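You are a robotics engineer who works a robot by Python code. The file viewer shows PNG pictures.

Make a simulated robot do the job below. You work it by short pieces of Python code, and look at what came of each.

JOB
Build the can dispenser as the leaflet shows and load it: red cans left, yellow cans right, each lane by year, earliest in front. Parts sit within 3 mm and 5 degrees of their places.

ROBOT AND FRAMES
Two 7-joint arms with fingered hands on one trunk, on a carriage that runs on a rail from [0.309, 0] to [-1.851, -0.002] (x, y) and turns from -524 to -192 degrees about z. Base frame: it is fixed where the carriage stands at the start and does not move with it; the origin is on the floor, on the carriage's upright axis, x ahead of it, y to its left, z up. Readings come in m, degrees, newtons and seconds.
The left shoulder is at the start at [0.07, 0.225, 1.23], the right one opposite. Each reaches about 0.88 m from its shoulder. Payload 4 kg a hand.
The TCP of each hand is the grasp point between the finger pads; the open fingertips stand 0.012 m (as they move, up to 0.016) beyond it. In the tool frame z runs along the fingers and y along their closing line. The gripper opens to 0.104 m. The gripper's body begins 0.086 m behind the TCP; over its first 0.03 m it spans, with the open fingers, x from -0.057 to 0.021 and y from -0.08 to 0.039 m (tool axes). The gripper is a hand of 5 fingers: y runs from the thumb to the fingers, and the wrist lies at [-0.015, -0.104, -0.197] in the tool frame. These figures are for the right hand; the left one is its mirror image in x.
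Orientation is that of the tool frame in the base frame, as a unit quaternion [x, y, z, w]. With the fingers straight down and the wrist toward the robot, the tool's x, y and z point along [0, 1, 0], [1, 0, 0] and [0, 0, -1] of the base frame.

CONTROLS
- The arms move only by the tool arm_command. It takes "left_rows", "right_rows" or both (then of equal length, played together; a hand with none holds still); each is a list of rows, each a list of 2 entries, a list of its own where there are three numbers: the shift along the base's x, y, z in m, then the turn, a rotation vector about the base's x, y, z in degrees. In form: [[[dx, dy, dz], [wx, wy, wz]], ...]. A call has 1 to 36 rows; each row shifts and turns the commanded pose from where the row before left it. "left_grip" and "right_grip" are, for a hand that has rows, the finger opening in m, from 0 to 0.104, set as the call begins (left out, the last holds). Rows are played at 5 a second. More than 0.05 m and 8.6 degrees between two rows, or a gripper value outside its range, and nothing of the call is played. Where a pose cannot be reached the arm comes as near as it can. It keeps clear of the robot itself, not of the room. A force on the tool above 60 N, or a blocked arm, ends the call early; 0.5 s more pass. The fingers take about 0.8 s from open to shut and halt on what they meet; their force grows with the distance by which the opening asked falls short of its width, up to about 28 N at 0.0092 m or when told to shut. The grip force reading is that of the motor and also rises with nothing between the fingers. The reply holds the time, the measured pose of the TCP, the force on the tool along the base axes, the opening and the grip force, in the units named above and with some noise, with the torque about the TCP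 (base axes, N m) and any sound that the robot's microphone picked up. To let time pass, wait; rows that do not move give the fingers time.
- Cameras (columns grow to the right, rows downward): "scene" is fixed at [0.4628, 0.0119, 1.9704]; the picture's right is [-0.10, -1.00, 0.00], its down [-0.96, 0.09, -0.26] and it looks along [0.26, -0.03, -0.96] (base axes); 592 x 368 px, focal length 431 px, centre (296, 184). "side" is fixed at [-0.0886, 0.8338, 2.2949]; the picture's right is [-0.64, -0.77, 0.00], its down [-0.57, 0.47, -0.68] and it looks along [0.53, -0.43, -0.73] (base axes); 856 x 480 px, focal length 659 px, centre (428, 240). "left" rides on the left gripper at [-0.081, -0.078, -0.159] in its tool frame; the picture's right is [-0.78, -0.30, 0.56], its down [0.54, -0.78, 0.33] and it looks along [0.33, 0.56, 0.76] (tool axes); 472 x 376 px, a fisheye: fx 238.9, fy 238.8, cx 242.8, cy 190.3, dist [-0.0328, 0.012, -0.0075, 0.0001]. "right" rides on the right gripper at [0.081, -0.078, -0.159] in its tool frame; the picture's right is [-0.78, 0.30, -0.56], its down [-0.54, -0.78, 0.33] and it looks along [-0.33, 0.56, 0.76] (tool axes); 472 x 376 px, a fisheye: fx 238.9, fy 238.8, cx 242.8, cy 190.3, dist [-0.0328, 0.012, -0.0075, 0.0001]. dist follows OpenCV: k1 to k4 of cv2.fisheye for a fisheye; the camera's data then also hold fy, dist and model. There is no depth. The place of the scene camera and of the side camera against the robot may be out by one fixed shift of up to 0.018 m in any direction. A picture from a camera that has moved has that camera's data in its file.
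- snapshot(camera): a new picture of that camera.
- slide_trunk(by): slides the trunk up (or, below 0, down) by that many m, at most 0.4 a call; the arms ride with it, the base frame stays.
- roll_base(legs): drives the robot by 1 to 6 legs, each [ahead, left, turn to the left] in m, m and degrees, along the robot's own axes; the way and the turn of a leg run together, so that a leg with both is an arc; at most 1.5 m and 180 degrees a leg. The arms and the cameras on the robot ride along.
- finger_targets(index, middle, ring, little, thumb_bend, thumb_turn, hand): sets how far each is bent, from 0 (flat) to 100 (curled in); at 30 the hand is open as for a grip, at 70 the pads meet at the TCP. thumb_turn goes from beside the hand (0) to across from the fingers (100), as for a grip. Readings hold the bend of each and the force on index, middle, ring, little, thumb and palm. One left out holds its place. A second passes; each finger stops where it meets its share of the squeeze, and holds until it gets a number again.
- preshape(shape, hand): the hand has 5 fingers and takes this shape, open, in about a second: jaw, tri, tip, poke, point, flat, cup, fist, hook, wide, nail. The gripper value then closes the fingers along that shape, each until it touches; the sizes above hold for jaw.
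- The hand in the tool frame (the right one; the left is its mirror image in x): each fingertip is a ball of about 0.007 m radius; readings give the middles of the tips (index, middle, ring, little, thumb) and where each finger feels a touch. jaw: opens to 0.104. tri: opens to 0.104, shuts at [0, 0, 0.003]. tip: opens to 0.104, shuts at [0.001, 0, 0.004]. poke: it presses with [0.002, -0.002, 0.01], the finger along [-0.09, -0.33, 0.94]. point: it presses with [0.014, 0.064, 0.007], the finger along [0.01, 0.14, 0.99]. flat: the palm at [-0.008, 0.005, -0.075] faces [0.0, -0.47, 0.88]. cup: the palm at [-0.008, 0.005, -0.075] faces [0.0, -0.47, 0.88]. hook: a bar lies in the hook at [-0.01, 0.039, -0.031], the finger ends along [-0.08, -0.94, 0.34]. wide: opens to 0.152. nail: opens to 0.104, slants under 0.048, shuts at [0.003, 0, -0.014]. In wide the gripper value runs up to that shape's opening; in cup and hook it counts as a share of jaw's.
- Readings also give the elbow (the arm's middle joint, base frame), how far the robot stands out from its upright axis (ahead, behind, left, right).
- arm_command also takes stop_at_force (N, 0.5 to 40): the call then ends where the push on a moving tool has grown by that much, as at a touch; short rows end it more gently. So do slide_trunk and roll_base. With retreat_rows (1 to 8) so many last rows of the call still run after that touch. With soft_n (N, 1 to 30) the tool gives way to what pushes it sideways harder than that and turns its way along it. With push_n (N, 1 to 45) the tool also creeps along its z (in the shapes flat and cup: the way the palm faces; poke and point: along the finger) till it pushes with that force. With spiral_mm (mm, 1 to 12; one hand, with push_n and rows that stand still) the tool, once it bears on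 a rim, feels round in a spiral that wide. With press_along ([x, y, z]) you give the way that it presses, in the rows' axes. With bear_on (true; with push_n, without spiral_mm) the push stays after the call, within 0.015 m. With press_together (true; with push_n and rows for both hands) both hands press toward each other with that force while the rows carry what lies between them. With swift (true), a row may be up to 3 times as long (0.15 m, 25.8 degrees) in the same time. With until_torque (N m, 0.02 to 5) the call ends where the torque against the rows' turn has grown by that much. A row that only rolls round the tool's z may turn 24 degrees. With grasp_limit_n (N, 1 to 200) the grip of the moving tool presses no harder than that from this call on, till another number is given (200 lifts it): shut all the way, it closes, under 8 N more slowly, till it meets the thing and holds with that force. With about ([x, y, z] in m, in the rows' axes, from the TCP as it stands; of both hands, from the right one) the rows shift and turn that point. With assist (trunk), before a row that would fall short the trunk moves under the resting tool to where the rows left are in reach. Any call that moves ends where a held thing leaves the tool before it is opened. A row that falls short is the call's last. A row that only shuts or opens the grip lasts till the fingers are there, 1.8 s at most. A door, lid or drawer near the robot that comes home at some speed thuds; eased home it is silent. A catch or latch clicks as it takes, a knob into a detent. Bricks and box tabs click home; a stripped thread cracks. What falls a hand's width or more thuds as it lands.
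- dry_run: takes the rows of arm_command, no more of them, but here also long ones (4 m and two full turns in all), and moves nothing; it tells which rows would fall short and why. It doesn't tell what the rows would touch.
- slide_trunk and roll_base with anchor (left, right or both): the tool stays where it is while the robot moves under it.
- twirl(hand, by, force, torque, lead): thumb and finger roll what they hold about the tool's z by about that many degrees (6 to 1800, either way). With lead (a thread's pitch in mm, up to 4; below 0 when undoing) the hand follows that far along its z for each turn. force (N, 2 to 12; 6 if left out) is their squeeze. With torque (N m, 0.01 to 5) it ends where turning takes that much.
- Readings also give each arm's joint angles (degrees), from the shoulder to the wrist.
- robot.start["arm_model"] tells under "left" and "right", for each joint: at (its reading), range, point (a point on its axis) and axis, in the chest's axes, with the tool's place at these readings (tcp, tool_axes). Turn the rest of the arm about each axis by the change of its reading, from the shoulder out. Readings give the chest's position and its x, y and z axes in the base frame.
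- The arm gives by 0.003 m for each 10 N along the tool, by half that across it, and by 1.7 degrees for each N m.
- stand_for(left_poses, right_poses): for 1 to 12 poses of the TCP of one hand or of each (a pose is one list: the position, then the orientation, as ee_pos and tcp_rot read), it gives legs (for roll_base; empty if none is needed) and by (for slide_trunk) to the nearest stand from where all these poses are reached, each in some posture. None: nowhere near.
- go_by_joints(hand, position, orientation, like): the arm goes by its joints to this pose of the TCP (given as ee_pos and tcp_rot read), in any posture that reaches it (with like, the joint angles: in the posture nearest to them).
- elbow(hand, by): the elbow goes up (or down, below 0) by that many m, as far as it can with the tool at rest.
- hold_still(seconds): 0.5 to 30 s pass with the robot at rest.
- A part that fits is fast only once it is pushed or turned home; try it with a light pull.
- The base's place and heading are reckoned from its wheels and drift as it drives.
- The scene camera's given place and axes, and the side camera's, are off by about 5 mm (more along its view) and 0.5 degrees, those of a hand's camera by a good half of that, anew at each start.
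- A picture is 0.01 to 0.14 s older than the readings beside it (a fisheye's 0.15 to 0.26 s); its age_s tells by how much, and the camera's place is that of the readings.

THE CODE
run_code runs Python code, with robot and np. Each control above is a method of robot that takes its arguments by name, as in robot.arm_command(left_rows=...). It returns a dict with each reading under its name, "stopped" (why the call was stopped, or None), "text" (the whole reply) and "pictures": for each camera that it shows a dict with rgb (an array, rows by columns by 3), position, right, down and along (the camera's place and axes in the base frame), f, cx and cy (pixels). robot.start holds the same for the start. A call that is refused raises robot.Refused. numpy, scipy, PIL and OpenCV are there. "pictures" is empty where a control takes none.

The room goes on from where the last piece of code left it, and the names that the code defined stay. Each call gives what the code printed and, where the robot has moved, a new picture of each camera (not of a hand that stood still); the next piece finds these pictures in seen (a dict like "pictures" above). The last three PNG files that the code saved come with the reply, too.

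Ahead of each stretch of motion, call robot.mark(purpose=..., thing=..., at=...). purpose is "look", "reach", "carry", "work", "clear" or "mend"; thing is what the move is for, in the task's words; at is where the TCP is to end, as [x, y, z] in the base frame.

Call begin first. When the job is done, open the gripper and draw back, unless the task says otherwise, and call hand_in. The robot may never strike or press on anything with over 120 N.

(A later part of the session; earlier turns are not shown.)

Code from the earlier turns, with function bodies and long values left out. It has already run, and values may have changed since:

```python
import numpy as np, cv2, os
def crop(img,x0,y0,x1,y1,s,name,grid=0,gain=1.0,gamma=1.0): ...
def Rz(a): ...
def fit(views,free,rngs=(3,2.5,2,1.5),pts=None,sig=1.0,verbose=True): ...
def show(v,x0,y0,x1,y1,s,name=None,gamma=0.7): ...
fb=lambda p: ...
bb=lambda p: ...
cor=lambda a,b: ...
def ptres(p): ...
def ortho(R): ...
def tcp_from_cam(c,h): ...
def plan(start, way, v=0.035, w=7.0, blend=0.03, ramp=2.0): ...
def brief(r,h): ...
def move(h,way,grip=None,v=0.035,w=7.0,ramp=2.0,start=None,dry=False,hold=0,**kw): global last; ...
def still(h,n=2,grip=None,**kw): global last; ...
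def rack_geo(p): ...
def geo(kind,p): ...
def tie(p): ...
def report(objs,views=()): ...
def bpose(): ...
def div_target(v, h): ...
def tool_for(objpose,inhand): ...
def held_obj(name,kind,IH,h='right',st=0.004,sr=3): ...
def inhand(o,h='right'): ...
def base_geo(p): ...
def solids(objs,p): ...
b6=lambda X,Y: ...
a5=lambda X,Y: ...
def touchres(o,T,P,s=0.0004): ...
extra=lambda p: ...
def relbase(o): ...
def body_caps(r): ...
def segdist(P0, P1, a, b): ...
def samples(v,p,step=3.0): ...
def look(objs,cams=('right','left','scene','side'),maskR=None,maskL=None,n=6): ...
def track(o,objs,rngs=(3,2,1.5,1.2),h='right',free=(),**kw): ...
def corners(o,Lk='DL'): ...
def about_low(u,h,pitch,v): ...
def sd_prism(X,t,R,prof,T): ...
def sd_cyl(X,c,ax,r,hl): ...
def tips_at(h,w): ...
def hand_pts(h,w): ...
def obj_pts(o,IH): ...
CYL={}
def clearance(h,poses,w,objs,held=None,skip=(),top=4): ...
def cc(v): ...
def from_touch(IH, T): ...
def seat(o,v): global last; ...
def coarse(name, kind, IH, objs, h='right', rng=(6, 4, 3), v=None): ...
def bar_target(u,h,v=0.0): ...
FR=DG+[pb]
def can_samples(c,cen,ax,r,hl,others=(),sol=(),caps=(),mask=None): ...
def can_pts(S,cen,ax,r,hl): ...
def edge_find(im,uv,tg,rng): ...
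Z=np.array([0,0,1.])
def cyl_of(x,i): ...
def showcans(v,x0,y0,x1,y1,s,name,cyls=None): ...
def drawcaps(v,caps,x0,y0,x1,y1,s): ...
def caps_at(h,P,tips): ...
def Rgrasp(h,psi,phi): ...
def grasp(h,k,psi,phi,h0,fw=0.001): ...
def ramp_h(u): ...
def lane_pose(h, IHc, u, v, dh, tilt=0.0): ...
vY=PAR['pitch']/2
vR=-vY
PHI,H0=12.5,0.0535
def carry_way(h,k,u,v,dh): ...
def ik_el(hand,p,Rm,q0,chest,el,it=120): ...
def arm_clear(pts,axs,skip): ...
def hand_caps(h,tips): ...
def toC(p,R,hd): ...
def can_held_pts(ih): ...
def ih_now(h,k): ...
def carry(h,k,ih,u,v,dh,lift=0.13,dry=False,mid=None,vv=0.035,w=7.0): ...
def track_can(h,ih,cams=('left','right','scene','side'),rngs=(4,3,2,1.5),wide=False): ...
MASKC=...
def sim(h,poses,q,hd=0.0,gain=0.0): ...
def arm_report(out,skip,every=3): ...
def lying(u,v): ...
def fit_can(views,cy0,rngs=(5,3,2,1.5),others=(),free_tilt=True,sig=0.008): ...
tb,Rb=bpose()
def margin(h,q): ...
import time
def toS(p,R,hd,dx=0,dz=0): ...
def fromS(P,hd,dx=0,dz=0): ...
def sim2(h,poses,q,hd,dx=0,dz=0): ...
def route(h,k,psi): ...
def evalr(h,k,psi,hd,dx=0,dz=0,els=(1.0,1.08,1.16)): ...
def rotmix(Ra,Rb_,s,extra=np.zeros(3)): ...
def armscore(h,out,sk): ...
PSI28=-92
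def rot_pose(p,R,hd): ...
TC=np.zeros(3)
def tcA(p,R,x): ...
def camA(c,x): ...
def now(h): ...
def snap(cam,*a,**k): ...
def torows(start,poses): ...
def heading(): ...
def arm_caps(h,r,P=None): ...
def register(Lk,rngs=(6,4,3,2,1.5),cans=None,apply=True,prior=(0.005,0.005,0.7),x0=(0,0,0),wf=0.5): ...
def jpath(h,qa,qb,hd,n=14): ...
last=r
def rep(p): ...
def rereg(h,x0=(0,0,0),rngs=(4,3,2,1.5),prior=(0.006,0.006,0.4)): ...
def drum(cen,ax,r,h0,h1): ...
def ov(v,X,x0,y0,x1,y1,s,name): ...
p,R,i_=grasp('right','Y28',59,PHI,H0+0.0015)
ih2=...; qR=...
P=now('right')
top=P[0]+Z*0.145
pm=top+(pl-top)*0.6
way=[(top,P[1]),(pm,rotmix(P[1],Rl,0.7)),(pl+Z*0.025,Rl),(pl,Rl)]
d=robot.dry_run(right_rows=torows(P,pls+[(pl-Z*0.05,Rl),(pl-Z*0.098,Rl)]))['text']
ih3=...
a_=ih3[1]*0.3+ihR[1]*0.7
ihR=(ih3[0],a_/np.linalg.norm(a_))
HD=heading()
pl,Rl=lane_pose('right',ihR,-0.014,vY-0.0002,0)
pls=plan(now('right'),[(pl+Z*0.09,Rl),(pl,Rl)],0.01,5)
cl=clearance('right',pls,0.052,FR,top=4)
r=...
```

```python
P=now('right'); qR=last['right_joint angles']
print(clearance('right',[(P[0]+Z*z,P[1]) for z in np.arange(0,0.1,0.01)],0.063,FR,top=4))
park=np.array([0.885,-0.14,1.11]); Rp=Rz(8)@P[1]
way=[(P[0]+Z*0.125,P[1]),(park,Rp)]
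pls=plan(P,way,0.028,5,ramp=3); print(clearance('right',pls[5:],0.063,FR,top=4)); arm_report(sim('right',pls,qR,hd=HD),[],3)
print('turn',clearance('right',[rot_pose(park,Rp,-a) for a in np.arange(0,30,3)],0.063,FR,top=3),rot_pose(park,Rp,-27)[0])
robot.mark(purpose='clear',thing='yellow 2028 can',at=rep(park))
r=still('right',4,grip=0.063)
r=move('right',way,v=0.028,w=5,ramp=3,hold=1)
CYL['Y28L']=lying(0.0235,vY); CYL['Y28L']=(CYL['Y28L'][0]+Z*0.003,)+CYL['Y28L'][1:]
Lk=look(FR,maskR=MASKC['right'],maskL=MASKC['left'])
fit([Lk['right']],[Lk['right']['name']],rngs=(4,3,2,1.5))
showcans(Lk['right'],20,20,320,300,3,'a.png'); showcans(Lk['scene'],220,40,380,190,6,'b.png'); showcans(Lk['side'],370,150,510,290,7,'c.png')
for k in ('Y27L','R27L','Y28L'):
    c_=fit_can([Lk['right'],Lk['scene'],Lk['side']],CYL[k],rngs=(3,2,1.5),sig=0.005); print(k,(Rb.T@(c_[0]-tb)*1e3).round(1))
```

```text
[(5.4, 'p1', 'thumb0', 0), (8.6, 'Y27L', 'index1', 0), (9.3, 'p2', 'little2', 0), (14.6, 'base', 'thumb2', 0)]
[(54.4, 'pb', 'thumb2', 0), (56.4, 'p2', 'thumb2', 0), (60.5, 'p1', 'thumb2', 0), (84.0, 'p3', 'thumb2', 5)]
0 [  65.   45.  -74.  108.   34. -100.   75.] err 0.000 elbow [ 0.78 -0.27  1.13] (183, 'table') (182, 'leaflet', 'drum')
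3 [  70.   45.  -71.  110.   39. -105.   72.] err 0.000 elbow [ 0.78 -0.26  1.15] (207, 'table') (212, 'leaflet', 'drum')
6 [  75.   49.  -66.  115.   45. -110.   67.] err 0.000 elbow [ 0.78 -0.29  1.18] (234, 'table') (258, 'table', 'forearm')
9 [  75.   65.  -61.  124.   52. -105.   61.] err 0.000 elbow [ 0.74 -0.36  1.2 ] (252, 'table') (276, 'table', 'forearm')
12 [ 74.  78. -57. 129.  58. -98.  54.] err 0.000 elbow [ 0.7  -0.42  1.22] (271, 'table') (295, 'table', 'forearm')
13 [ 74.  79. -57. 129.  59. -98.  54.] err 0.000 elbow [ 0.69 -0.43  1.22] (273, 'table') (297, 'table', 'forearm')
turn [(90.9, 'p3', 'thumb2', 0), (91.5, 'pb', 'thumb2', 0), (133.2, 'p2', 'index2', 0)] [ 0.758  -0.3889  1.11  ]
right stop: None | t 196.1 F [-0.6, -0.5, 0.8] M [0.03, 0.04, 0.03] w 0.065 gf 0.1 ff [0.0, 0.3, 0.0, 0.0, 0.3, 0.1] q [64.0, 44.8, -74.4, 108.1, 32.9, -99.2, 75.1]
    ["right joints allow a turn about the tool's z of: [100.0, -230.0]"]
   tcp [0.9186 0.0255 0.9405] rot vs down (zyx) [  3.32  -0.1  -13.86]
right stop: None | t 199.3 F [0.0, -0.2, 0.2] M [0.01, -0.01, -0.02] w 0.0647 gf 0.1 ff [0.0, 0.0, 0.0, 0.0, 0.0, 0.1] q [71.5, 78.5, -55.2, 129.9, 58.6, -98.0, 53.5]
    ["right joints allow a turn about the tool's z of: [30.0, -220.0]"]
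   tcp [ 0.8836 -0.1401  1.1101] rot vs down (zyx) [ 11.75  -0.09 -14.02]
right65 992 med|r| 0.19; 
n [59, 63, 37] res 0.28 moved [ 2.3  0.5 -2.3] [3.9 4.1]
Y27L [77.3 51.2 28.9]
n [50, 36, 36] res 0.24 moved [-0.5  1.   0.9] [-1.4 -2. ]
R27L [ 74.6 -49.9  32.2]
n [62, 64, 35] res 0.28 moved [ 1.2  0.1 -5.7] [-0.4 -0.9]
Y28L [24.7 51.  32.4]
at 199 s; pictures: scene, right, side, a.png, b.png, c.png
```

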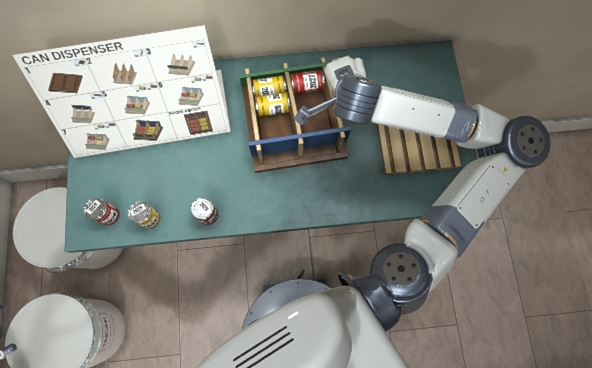

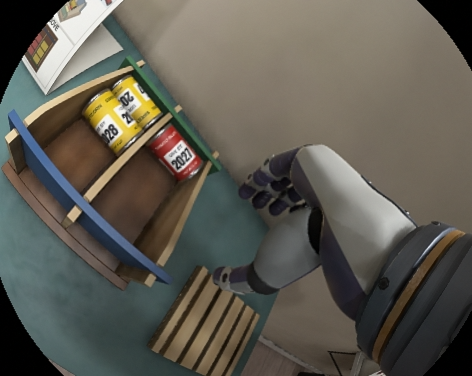

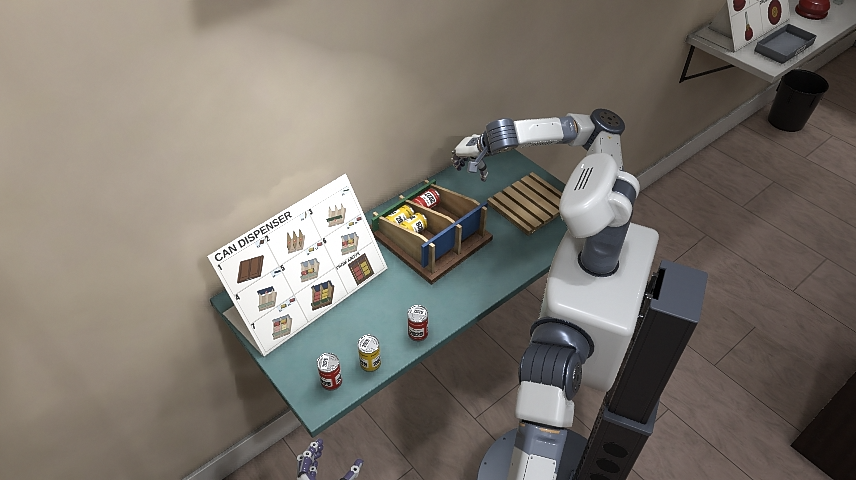

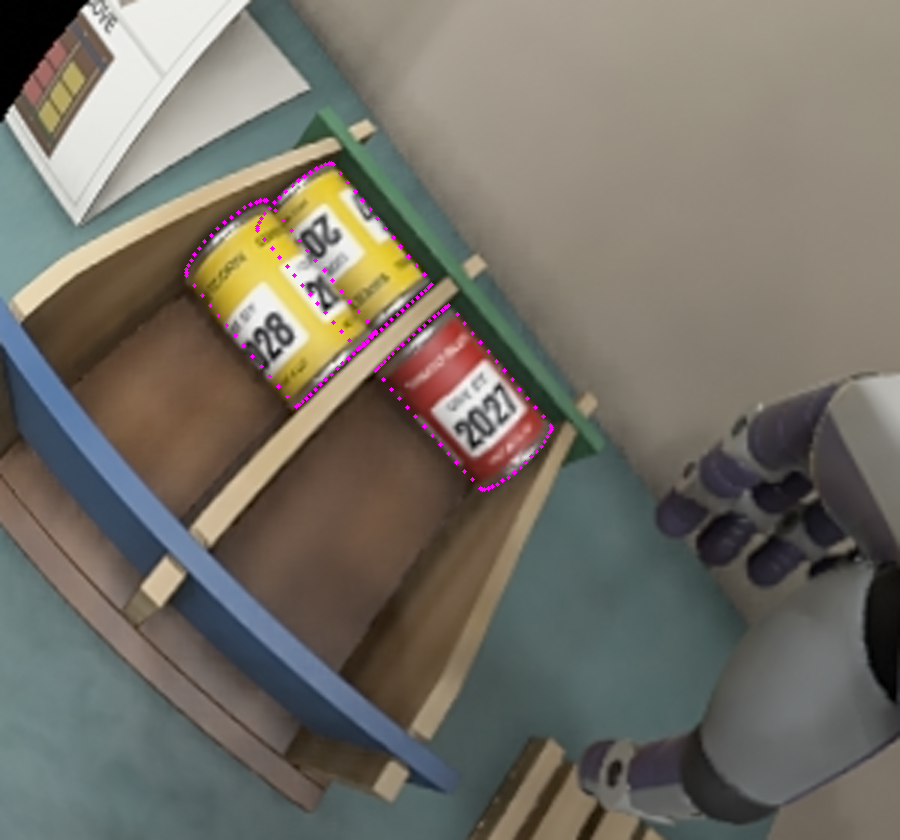

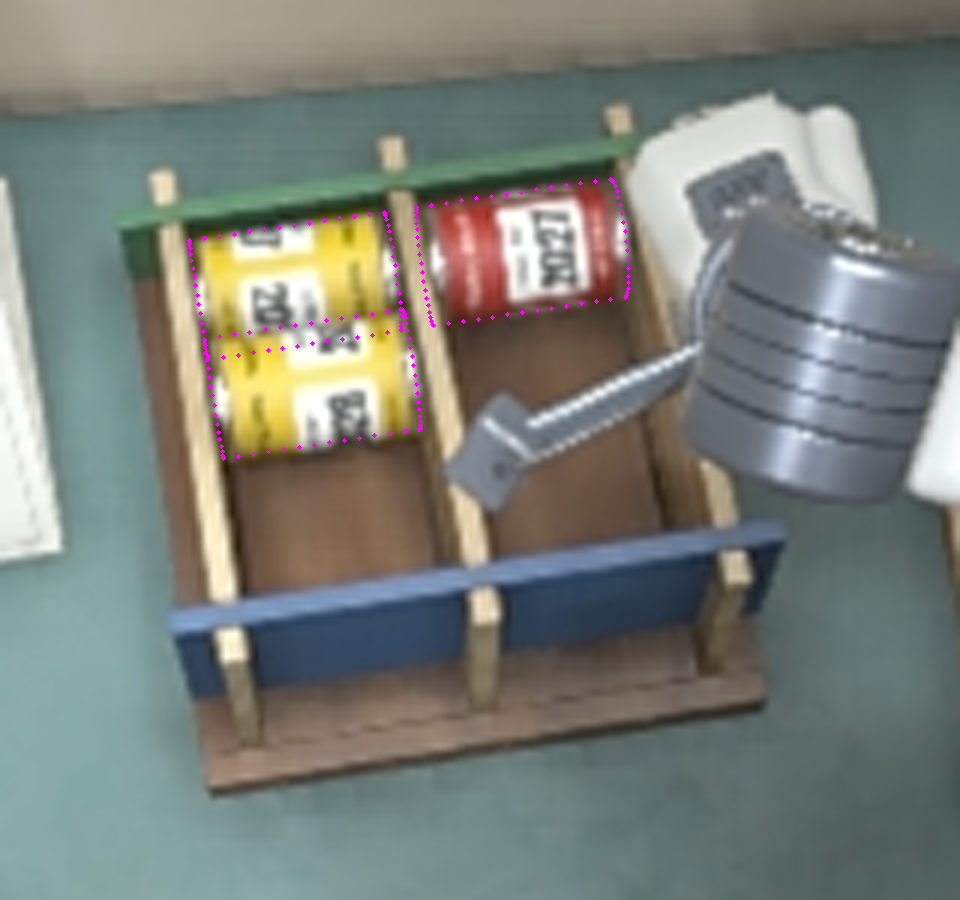

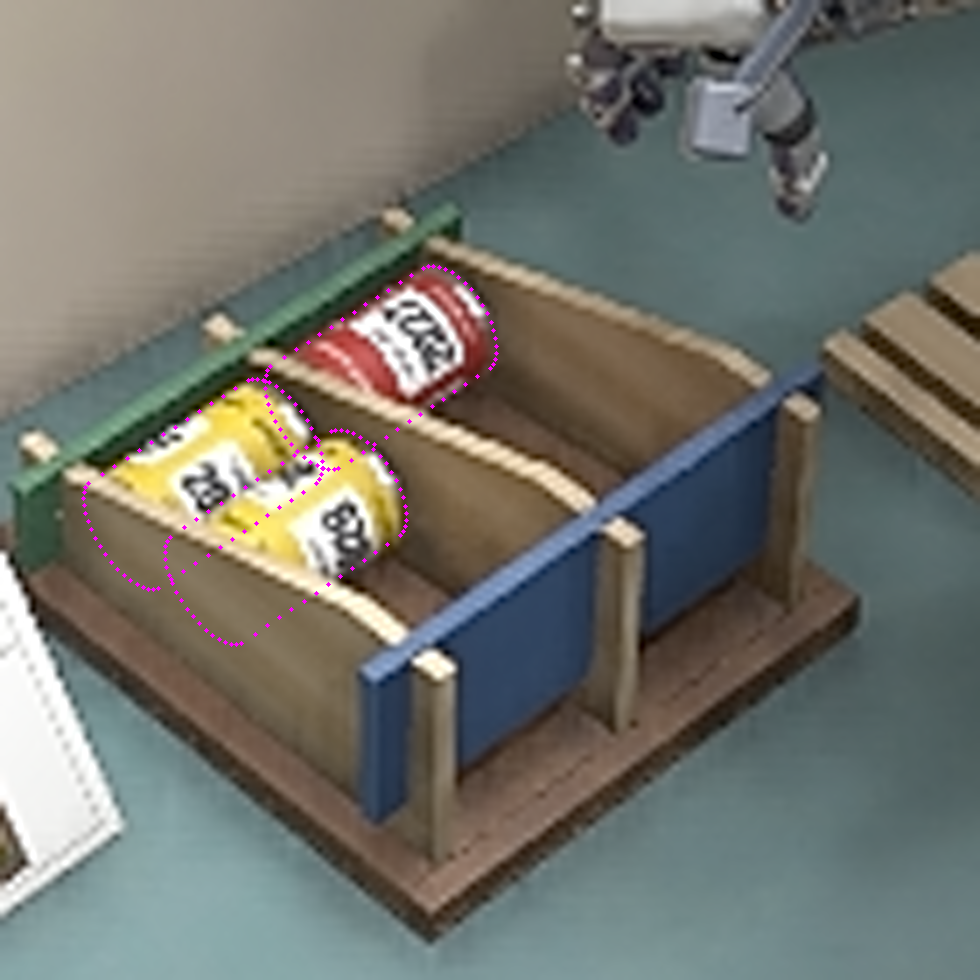

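```python
p,R,i_=grasp('left','R28',PSI28,PHI,H0+0.0015)
robot.mark(purpose='reach',thing='red 2028 can',at=p.round(4).tolist())
r=robot.roll_base(legs=[[0,0,-26.8]]); print(r['stopped'])
r=robot.hold_still(seconds=0.5); last=r; print(r['robot x, y, heading'],r['chest position'],r['chest axes'][0],r['left_joint angles'])
TC[:]=0
Lk=look(FR,maskR=MASKC['right'],maskL=MASKC['left'])
for th in (-0.5,0,0.5): x=register(Lk,apply=False,x0=(0,0,th),rngs=(4,3,2,1.5),prior=(0.006,0.004,1))
x=register(Lk,apply=False,x0=(0,0,0),rngs=(4,3,2,1.5),prior=(0.006,0.004,1))
showcans(Lk['left'],130,160,350,340,5,'a.png'); show(Lk['right'],0,0,236,236,4,'b.png')
```

```text
None
[0.3032, 0.0014, -0.5] [0.3048, -0.0002, 1.2331] [1.0, 0.0003, 0.0] [-17.6, 55.6, 37.1, 84.1, 133.5, -81.9, 4.5]
reg [ 0.7 -2.2] -0.16 views [ 0.55 -1.17  0.15 -0.1  -0.05 -0.13 -0.53  1.03 -0.68  0.09  0.06  0.04] n [167, 331] 99 med 0.28 inl 251
reg [0.5 2.8] 0.1 views [ 0.06  0.48  0.65  0.03 -0.05  0.02 -0.05 -0.31 -0.14  0.02 -0.   -0.05] n [242, 329] 103 med 0.2 inl 414
reg [0.4 2.5] 0.15 views [ 0.1   0.38  0.58  0.03 -0.04  0.02 -0.08 -0.22 -0.08  0.01  0.   -0.06] n [242, 329] 103 med 0.19 inl 416
reg [0.5 2.8] 0.1 views [ 0.06  0.48  0.65  0.03 -0.05  0.02 -0.05 -0.31 -0.14  0.02 -0.   -0.05] n [242, 329] 103 med 0.2 inl 414
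at 201 s; pictures: scene, right, left, side, a.png, b.png
```

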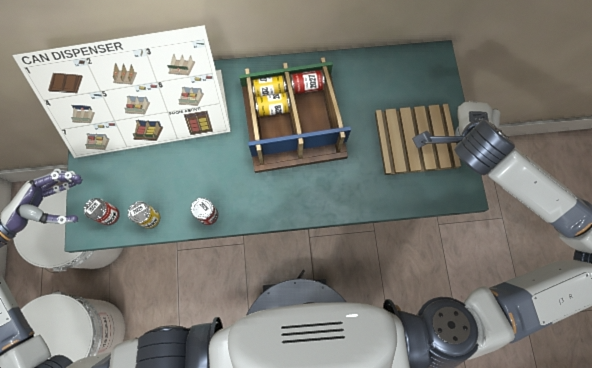

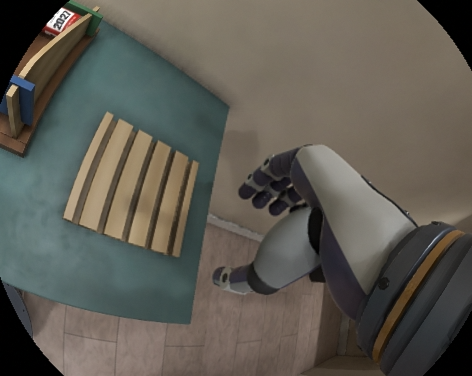

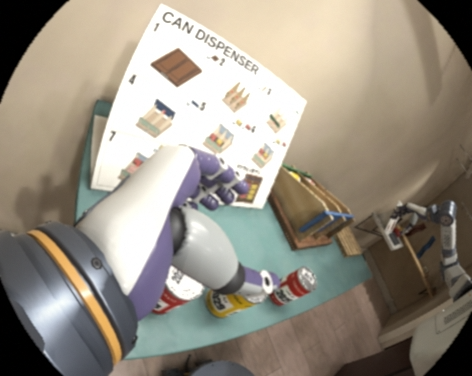

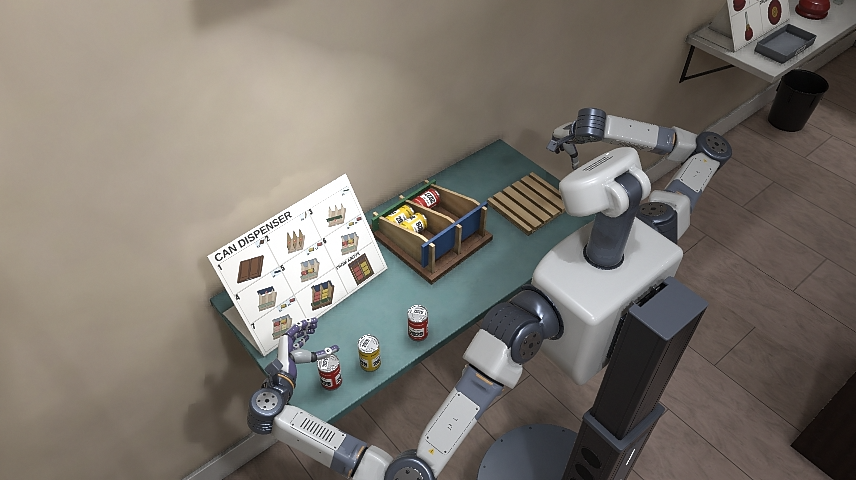

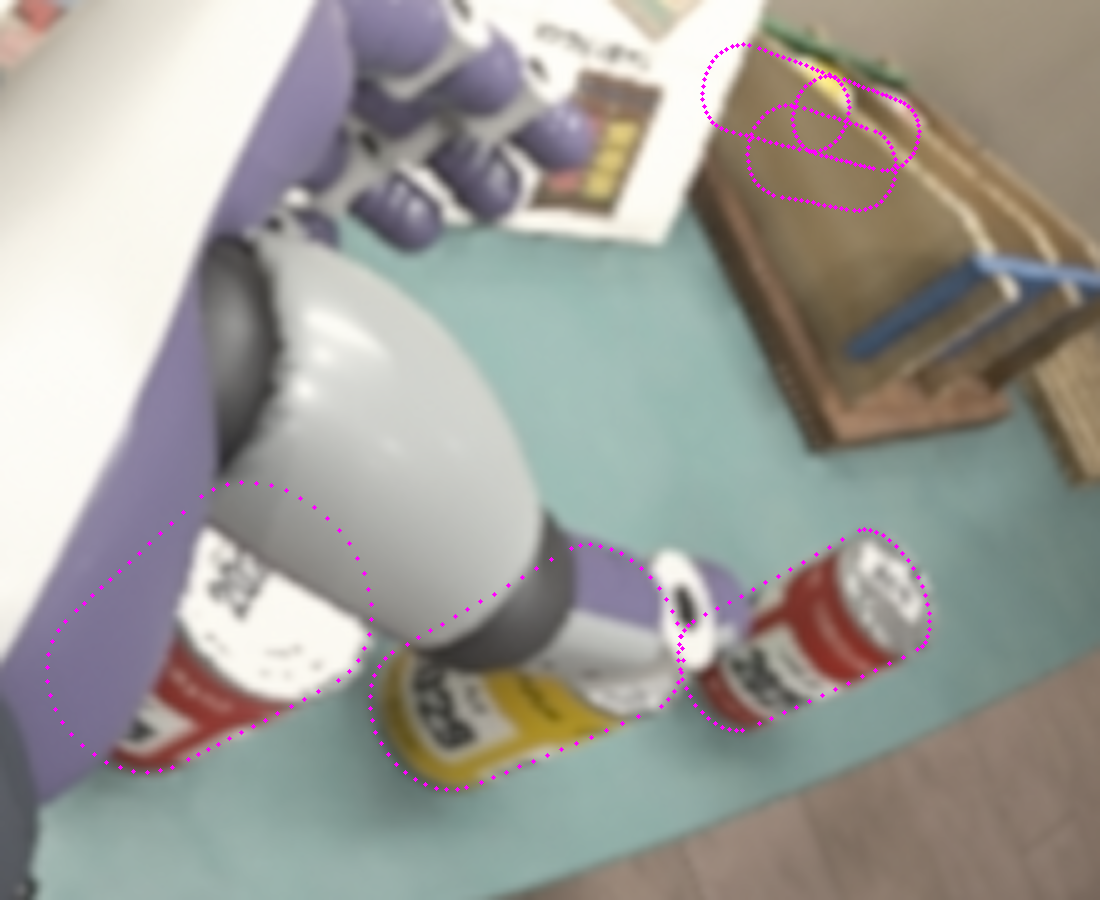

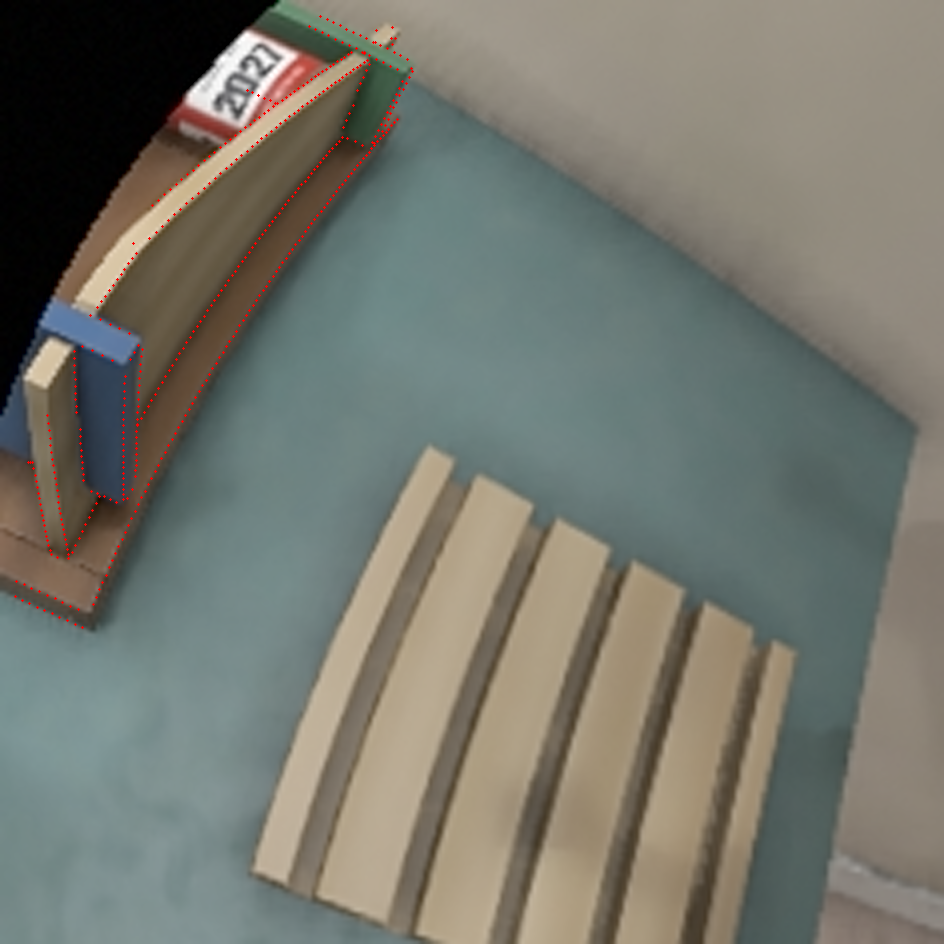

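```python
x=register(Lk,apply=True,x0=(0,0.002,0.1),rngs=(3,2,1.5),prior=(0.006,0.004,1)); HD=heading(); ch=np.array([0.3034+TC[0],0.0005,1.232]); print(TC,HD)
CYL['Y28L']=lying(0.0235,vY); CYL['Y28L']=(CYL['Y28L'][0]+Z*0.001,)+CYL['Y28L'][1:]
P=now('left'); qL=last['left_joint angles']
pls=plan(P,[(p+Z*0.11,R),(p,R)],0.02,5); print(clearance('left',pls,0.074,FR,skip=['R28'],top=3)); arm_report(sim('left',pls,qL,hd=HD),['R28'],4)
d=robot.dry_run(left_rows=torows(P,pls))['text']; print(d)
if 'every row is in reach' in d:
    r=move('left',[(p+Z*0.11,R),(p+Z*0.03,R)],v=0.022,w=5)
    r=move('left',[(p,R)],v=0.005,w=2,ramp=1,stop_at_force=3.5); print(last['left_elbow'],now('left')[0]-p)
    if r['stopped'] is None:
        r=still('left',7,grip=0.0,grasp_limit_n=16); print(last['left_touch'])
        ihL=ih_now('left','R28'); print(ihL)
        ih2,cy2,Lk=track_can('left',ihL); print(ih2)
        showcans(Lk['left'],140,130,320,320,5,'a.png',[cy2])
```

```text
reg [0.5 2.6] 0.12 views [ 0.08  0.47  0.64  0.03 -0.04  0.02 -0.06 -0.31 -0.15  0.01 -0.   -0.05] n [241, 330] 101 med 0.2 inl 418
[0.0005 0.0026 0.1151] 0.13228695826347403
[(8.0, 'table', 'little2', 9), (73.1, 'Y29', 'thumb2', 6), (104.9, 'leaflet', 'ring0', 9)]
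0 [-17.  56.  37.  83. 134. -82.   4.] err 0.000 elbow [0.33 0.51 1.05] (280, 'table') (176, 'table', 'drum')
4 [-14.  52.  30.  77. 131. -83.  -5.] err 0.000 elbow [0.34 0.5  1.03] (265, 'table') (113, 'table', 'drum')
8 [-10.  48.  23.  68. 129. -85. -13.] err 0.000 elbow [0.35 0.49 1.01] (244, 'table') (60, 'table', 'drum')
9 [ -9.  48.  23.  68. 129. -85. -14.] err 0.000 elbow [0.35 0.48 1.01] (242, 'table') (58, 'table', 'drum')
every row is in reach
left fingertips at the last pose, as now bent (base frame): [[0.758, 0.453, 0.937], [0.758, 0.457, 0.92], [0.76, 0.465, 0.905], [0.76, 0.48, 0.894], [0.669, 0.459, 0.931]]
left stop: None | t 203.3 F [0.5, 0.1, -0.8] M [0.01, 0.0, 0.0] w 0.0758 gf 0.0 ff [0.1, 0.0, 0.0, 0.0, 0.0, 0.0] q [-11.3, 49.2, 25.7, 72.6, 129.3, -84.2, -9.4]
    ["left joints allow a turn about the tool's z of: [50.0, -120.0]"]
   tcp [0.714  0.4655 0.9594] rot vs down (zyx) [ -2.29   0.22 -77.56]
left stop: None | t 205.0 F [0.0, 0.8, -0.5] M [0.0, -0.02, -0.01] w 0.0758 gf 0.0 ff [0.0, 0.0, 0.0, 0.0, 0.0, 0.0] q [-10.1, 47.1, 24.2, 69.3, 128.0, -84.8, -13.3]
    ["left joints allow a turn about the tool's z of: [50.0, -130.0]"]
   tcp [0.7122 0.4637 0.9327] rot vs down (zyx) [ -1.61  -0.29 -77.61]
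[0.3539, 0.4814, 1.0092] [-0.0006 -0.0008  0.0017]
left stop: None | t 207.6 F [0.0, -1.1, 0.5] M [-0.03, -0.04, -0.02] w 0.0403 gf 16.0 ff [8.3, 5.0, 1.8, 0.0, 15.5, 0.0] q [-10.1, 47.0, 24.3, 69.3, 128.0, -84.8, -13.3]
    ["left joints allow a turn about the tool's z of: [50.0, -130.0]"]
   tcp [0.7118 0.4634 0.9329] rot vs down (zyx) [ -1.61  -0.36 -77.6 ]
[[-0.0065, 0.0198, 0.0019], [0.0102, 0.0208, 0.0016], [0.0284, 0.0219, -0.0015], None, [0.0004, -0.0292, 0.0002]]
(array([ 0.0136, -0.0047,  0.0009]), array([-0.9766,  0.0063, -0.2147]))
can rel base mm [-193.6  513.7   21.4] yaw -99.0 tilt -88.0 n [30, 45, 46] res 0.34 moved [1.3 2.7 1. ]
  view left67 [-0.2, 0.0, -0.3] [0.08, 0.05, -0.07]
  view right67 [-0.1, -0.3, 0.7] [-0.07, -0.05, 0.01]
(array([ 0.0132, -0.0034, -0.002 ]), array([-0.9758, -0.0291, -0.2168]))
at 208 s; pictures: scene, left, side, a.png
```

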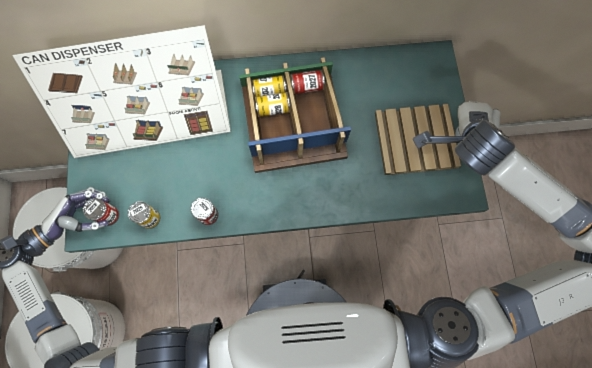

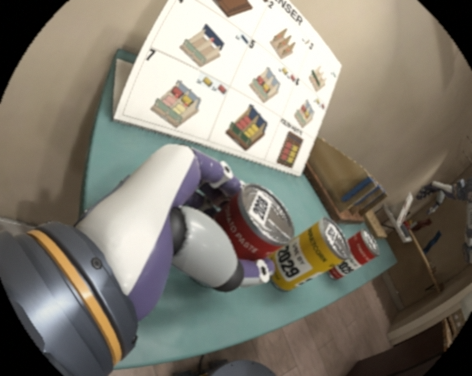

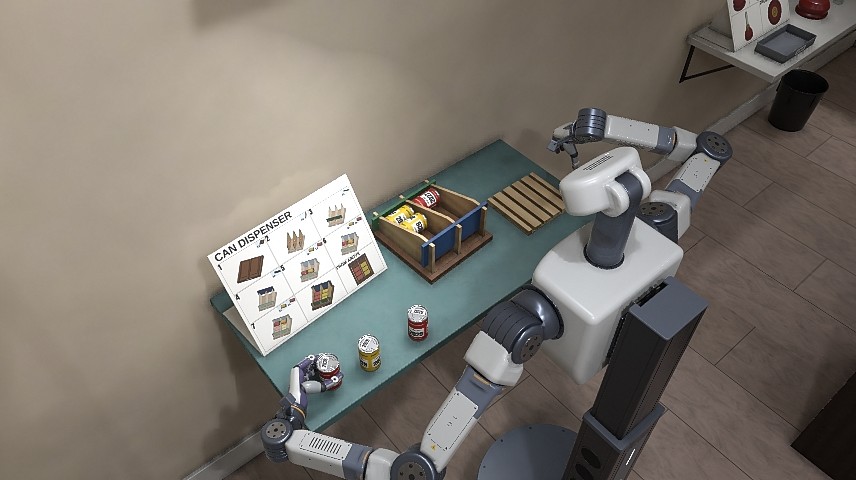

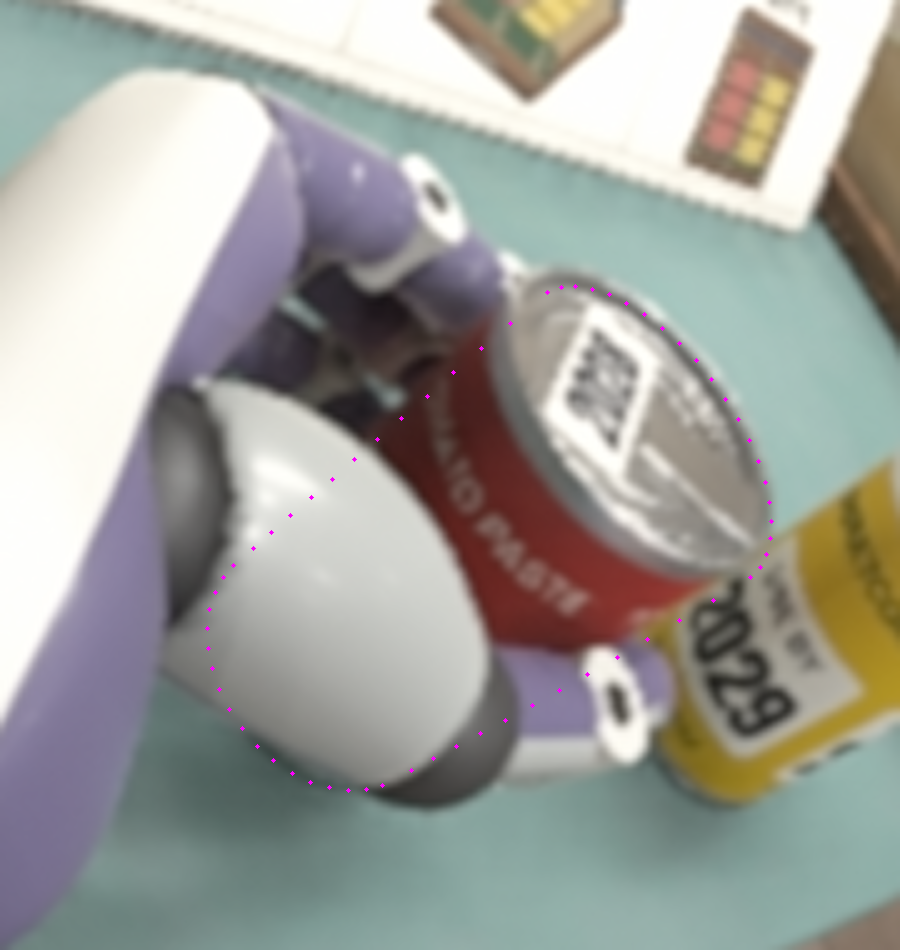

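```python
CYL.pop('R28',None)
ih3,cy3,Lk=track_can('left',(ihL[0]+[-0.002,0.001,0],ihL[1]),rngs=(3,2,1.5)); print(ih3); showcans(Lk['left'],140,130,320,320,5,'a.png',[cy3])
for u,tl in ((-0.014,0),(-0.012,4),(-0.012,8),(-0.014,-5)):
    pl,Rl=lane_pose('left',ihL,u,vR,0.002,tl)
    print(u,tl,clearance('left',[(pl+Z*z,Rl) for z in np.arange(0,0.12,0.01)],0.063,FR,top=5))
P=now('left'); qL=last['left_joint angles']
def search_carry(h,P,q,ih,pl,Rl,n=40,seed=0,drop=0.098):
    rng=np.random.default_rng(seed); res=[]; top=P[0]+Z*0.13
    for it in range(n):
        f=rng.uniform(0.35,0.75); pm=top+(pl-top)*f+rng.normal(0,0.025,3); pm[2]=rng.uniform(1.09,1.13); s=rng.uniform(0.05,0.6); ex=rng.normal(0,6,3)
        way=[(top,P[1]),(pm,rotmix(P[1],Rl,s,ex)),(pl+Z*0.035,Rl),(pl,Rl)]
        pls=plan(P,way,0.04,7.5); out=sim(h,pls+[(pl-Z*drop,Rl)],q,hd=HD); err,st,mg,ac,Q=armscore(h,out[:-1],[]); ac=min(ac,armscore(h,out[-2:],[])[3])
        cl=clearance(h,pls[4:-3],0.052,FR,held=can_held_pts(ih),top=1)[0]
        res.append((err*1000+st-min(mg,15)+max(0,50-ac)+max(0,35-cl[0])+len(pls)*0.7,pm,s,ex,err,st,mg,ac,Q[-1],out[-1][1][3],way,len(pls),cl))
    res.sort(key=lambda x:x[0])
    for r_ in res[:4]: print(round(r_[0]),r_[1].round(2),round(r_[2],2),r_[3].round(0),'err %.3f step %.0f marg %.0f ac %d'%r_[4:8],r_[8].round(0),r_[9].round(2),r_[11],r_[12])
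    return res[0][10]
pl,Rl=lane_pose('left',ihL,-0.013,vR,0.098,4)
way=search_carry('left',P,qL,ihL,pl,Rl)
```

```text
can rel base mm [-192.7  513.    21.2] yaw -108.1 tilt -86.5 n [29, 47, 47] res 0.28 moved [ 1.2  2.4 -1.2]
  view left68 [-0.2, 0.0, -0.3] [0.08, 0.05, -0.07]
  view right68 [-0.1, -0.3, 0.7] [-0.07, -0.05, 0.0]
(array([ 0.0133, -0.0025, -0.0013]), array([-0.9723, -0.0534, -0.2276]))
-0.014 0 [(1.1, 'p3', 'thumb0', 0), (4.5, 'R27L', 'index1', 0), (12.8, 'base', 'thumb2', 0), (14.6, 'p2', 'little2', 1), (27.0, 'Y28L', 'little2', 0)]
-0.012 4 [(0.8, 'R27L', 'index1', 0), (1.6, 'p3', 'index0', 0), (14.6, 'p2', 'little2', 1), (15.2, 'base', 'thumb2', 0), (26.9, 'Y28L', 'little2', 0)]
-0.012 8 [(-0.4, 'R27L', 'index1', 0), (0.6, 'p3', 'index0', 0), (13.2, 'base', 'index2', 0), (14.6, 'p2', 'little2', 1), (26.9, 'Y28L', 'little2', 0)]
-0.014 -5 [(0.5, 'p3', 'thumb0', 0), (7.3, 'R27L', 'index1', 0), (9.8, 'base', 'thumb2', 0), (14.6, 'p2', 'little2', 1), (24.0, 'pb', 'wrist', 0)]
14 [0.87 0.17 1.12] 0.36 [-18.   1.  -6.] err 0.000 step 11 marg 15 ac 63 [ 84.  -8. -80.  61.  44. -95.  63.] [0.7  0.16 1.15] 25 (40.9, 'p1', 'held', 13)
16 [0.82 0.28 1.11] 0.19 [-9. -1. -5.] err 0.000 step 13 marg 15 ac 63 [ 83.  -8. -78.  61.  42. -96.  62.] [0.7  0.16 1.15] 23 (33.7, 'p1', 'held', 12)
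16 [0.85 0.08 1.12] 0.2 [-3.  7. -7.] err 0.000 step 12 marg 15 ac 63 [ 85.  -8. -82.  61.  47. -94.  64.] [0.7  0.16 1.16] 27 (39.4, 'p1', 'held', 12)
17 [0.87 0.18 1.11] 0.19 [-2.  1.  5.] err 0.000 step 14 marg 15 ac 63 [ 83.  -8. -78.  61.  43. -96.  63.] [0.7  0.16 1.15] 25 (35.3, 'p1', 'held', 13)
at 208 s; pictures: a.png
```

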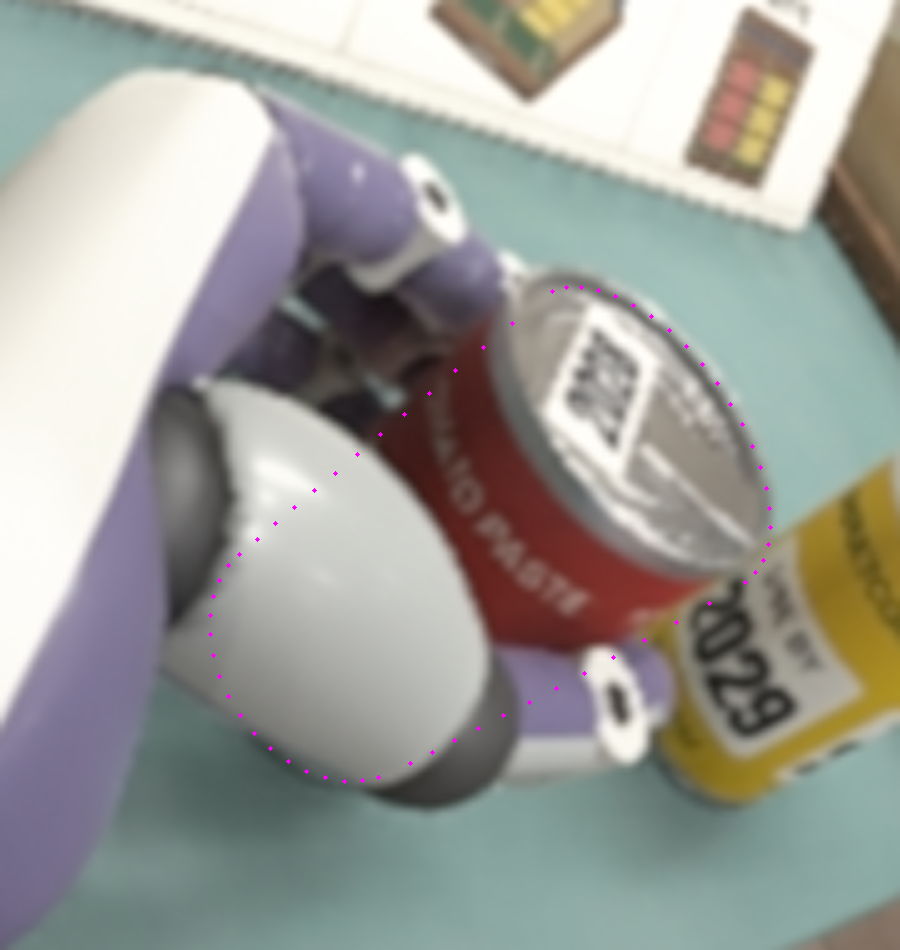

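```python
ihL=(ihL[0]+[-0.0015,0.0005,-0.001],ihL[1])
pl,Rl=lane_pose('left',ihL,-0.016,vR,0.098,0); way[-2]=(pl+Z*0.035,Rl); way[-1]=(pl,Rl)
pls=plan(P,way,0.037,7); print(clearance('left',pls[4:],0.052,FR,held=can_held_pts(ihL),top=3))
d=robot.dry_run(left_rows=torows(P,pls+[(pl-Z*0.05,Rl),(pl-Z*0.098,Rl)]))['text']; print(d)
if 'every row is in reach' in d:
    robot.mark(purpose='carry',thing='red 2028 can',at=rep(pl-Z*0.098))
    r=move('left',way,v=0.037,w=7,ramp=3,hold=2); print(last['left_touch'],last['left_elbow'])
    rereg('left',x0=(0,0,0))
    ih3,cy3,Lk=track_can('left',ihL); print(ih3)
    showcans(Lk['left'],100,80,350,340,4,'a.png',[cy3]); showcans(Lk['right'],0,0,160,160,6,'b.png',[cy3]); show(Lk['left'],100,20,460,376,3,'c.png')
```

```text
[(17.0, 'p3', 'held', 22), (17.5, 'p2', 'held', 22), (42.1, 'p1', 'held', 14)]
every row is in reach
left fingertips at the last pose, as now bent (base frame): [[0.953, -0.103, 0.931], [0.954, -0.086, 0.935], [0.955, -0.071, 0.943], [0.965, -0.058, 0.958], [0.895, -0.102, 0.934]]
left stop: stopped in row 18 (left hand): the held thing left the tool; the commanded pose is now the measured one | t 211.5 F [-1.1, -1.2, -1.0] M [-0.03, -0.01, 0.03] w 0.0128 gf 0.1 ff [0.0, 0.1, 0.0, 0.0, 0.1, 0.0] q [46.7, 49.2, -32.4, 106.3, 84.6, -59.1, 50.5]
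    ["left joints allow a turn about the tool's z of: [140.0, -170.0]", 'heard: thud', 'stopped in row 18 (left hand): the held thing left the tool; the commanded pose is now the measured one']
   tcp [0.8728 0.1426 1.1114] rot vs down (zyx) [ -6.51   2.5  -53.18]
Traceback (most recent call last):
  File "code109", line 7, in <module>
    r=move('left',way,v=0.037,w=7,ramp=3,hold=2); print(last['left_touch'],last['left_elbow'])
                                                        ~~~~^^^^^^^^^^^^^^
KeyError: 'left_touch'
at 212 s; pictures: scene, left, side
```

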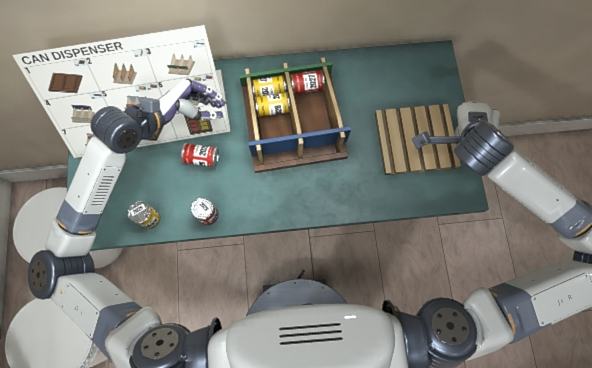

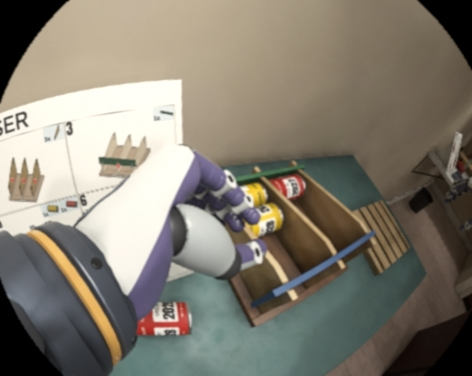

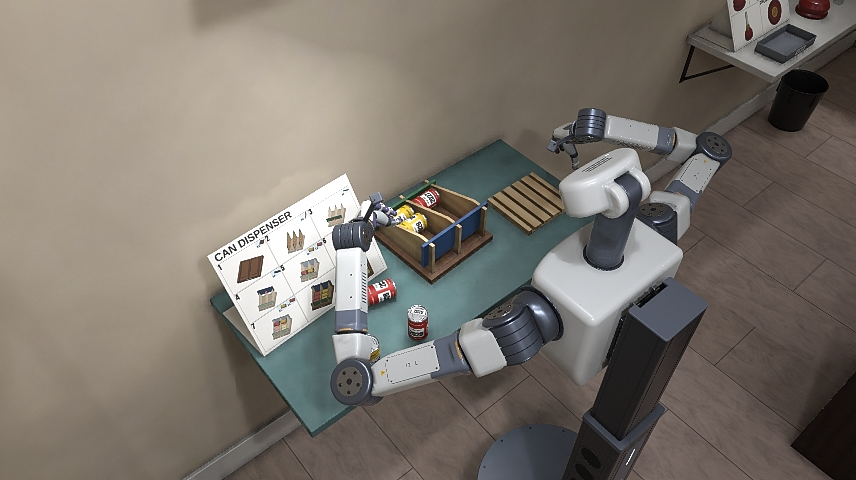

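```python
print(last['text'][:700])
a=snap('scene'); time.sleep(0.5); b=snap('scene'); print(np.abs(a['rgb'].astype(float)-b['rgb']).max())
Lk=look(FR,maskR=MASKC['right'],maskL=MASKC['left'])
crop(Lk['scene']['c'],0,10,370,250,3,'a.png',gamma=0.9); crop(Lk['side']['c'],300,170,510,390,5,'b.png',gamma=0.9); crop(Lk['left']['c'],100,140,400,376,3,'c.png',gamma=0.9)
```

```text
clock: 211.5
left_ee_pos: [0.8724, 0.1389, 1.1144]
left_tcp_rot: [0.662, 0.601, -0.347, 0.283]
left_contact_force: [-1.1, -1.2, -1.0]
left_moment: [-0.03, -0.01, 0.03]
left_gripper_width: 0.0128
left_grasp_force: 0.1
left_shape: jaw
left_bend: [67.0, 66.0, 60.0, 56.0, 64.0, 100.0]
left_finger forces: [0.0, 0.1, 0.0, 0.0, 0.1, 0.0]
left_fingertips: [[-0.0068, 0.0115, 0.0038], [0.0112, 0.012, 0.0041], [0.0274, 0.0208, 0.0007], [0.0438, 0.0271, -0.0118], [0.0007, -0.0151, 0.0036]]
left_joint angles: [46.7, 49.2, -32.4, 106.3, 84.6, -59.1, 50.5]
left_elbow: [0.5565, 0.4746, 1.087]
right_ee_pos: [0.7568, -0.3832, 1.1103]
right_tcp_rot: [0.788, 0.604, -0.097, 0.075]
right_contact_force: [-0.4, 0.1
2.0
at 212 s; pictures: a.png, b.png, c.png
```

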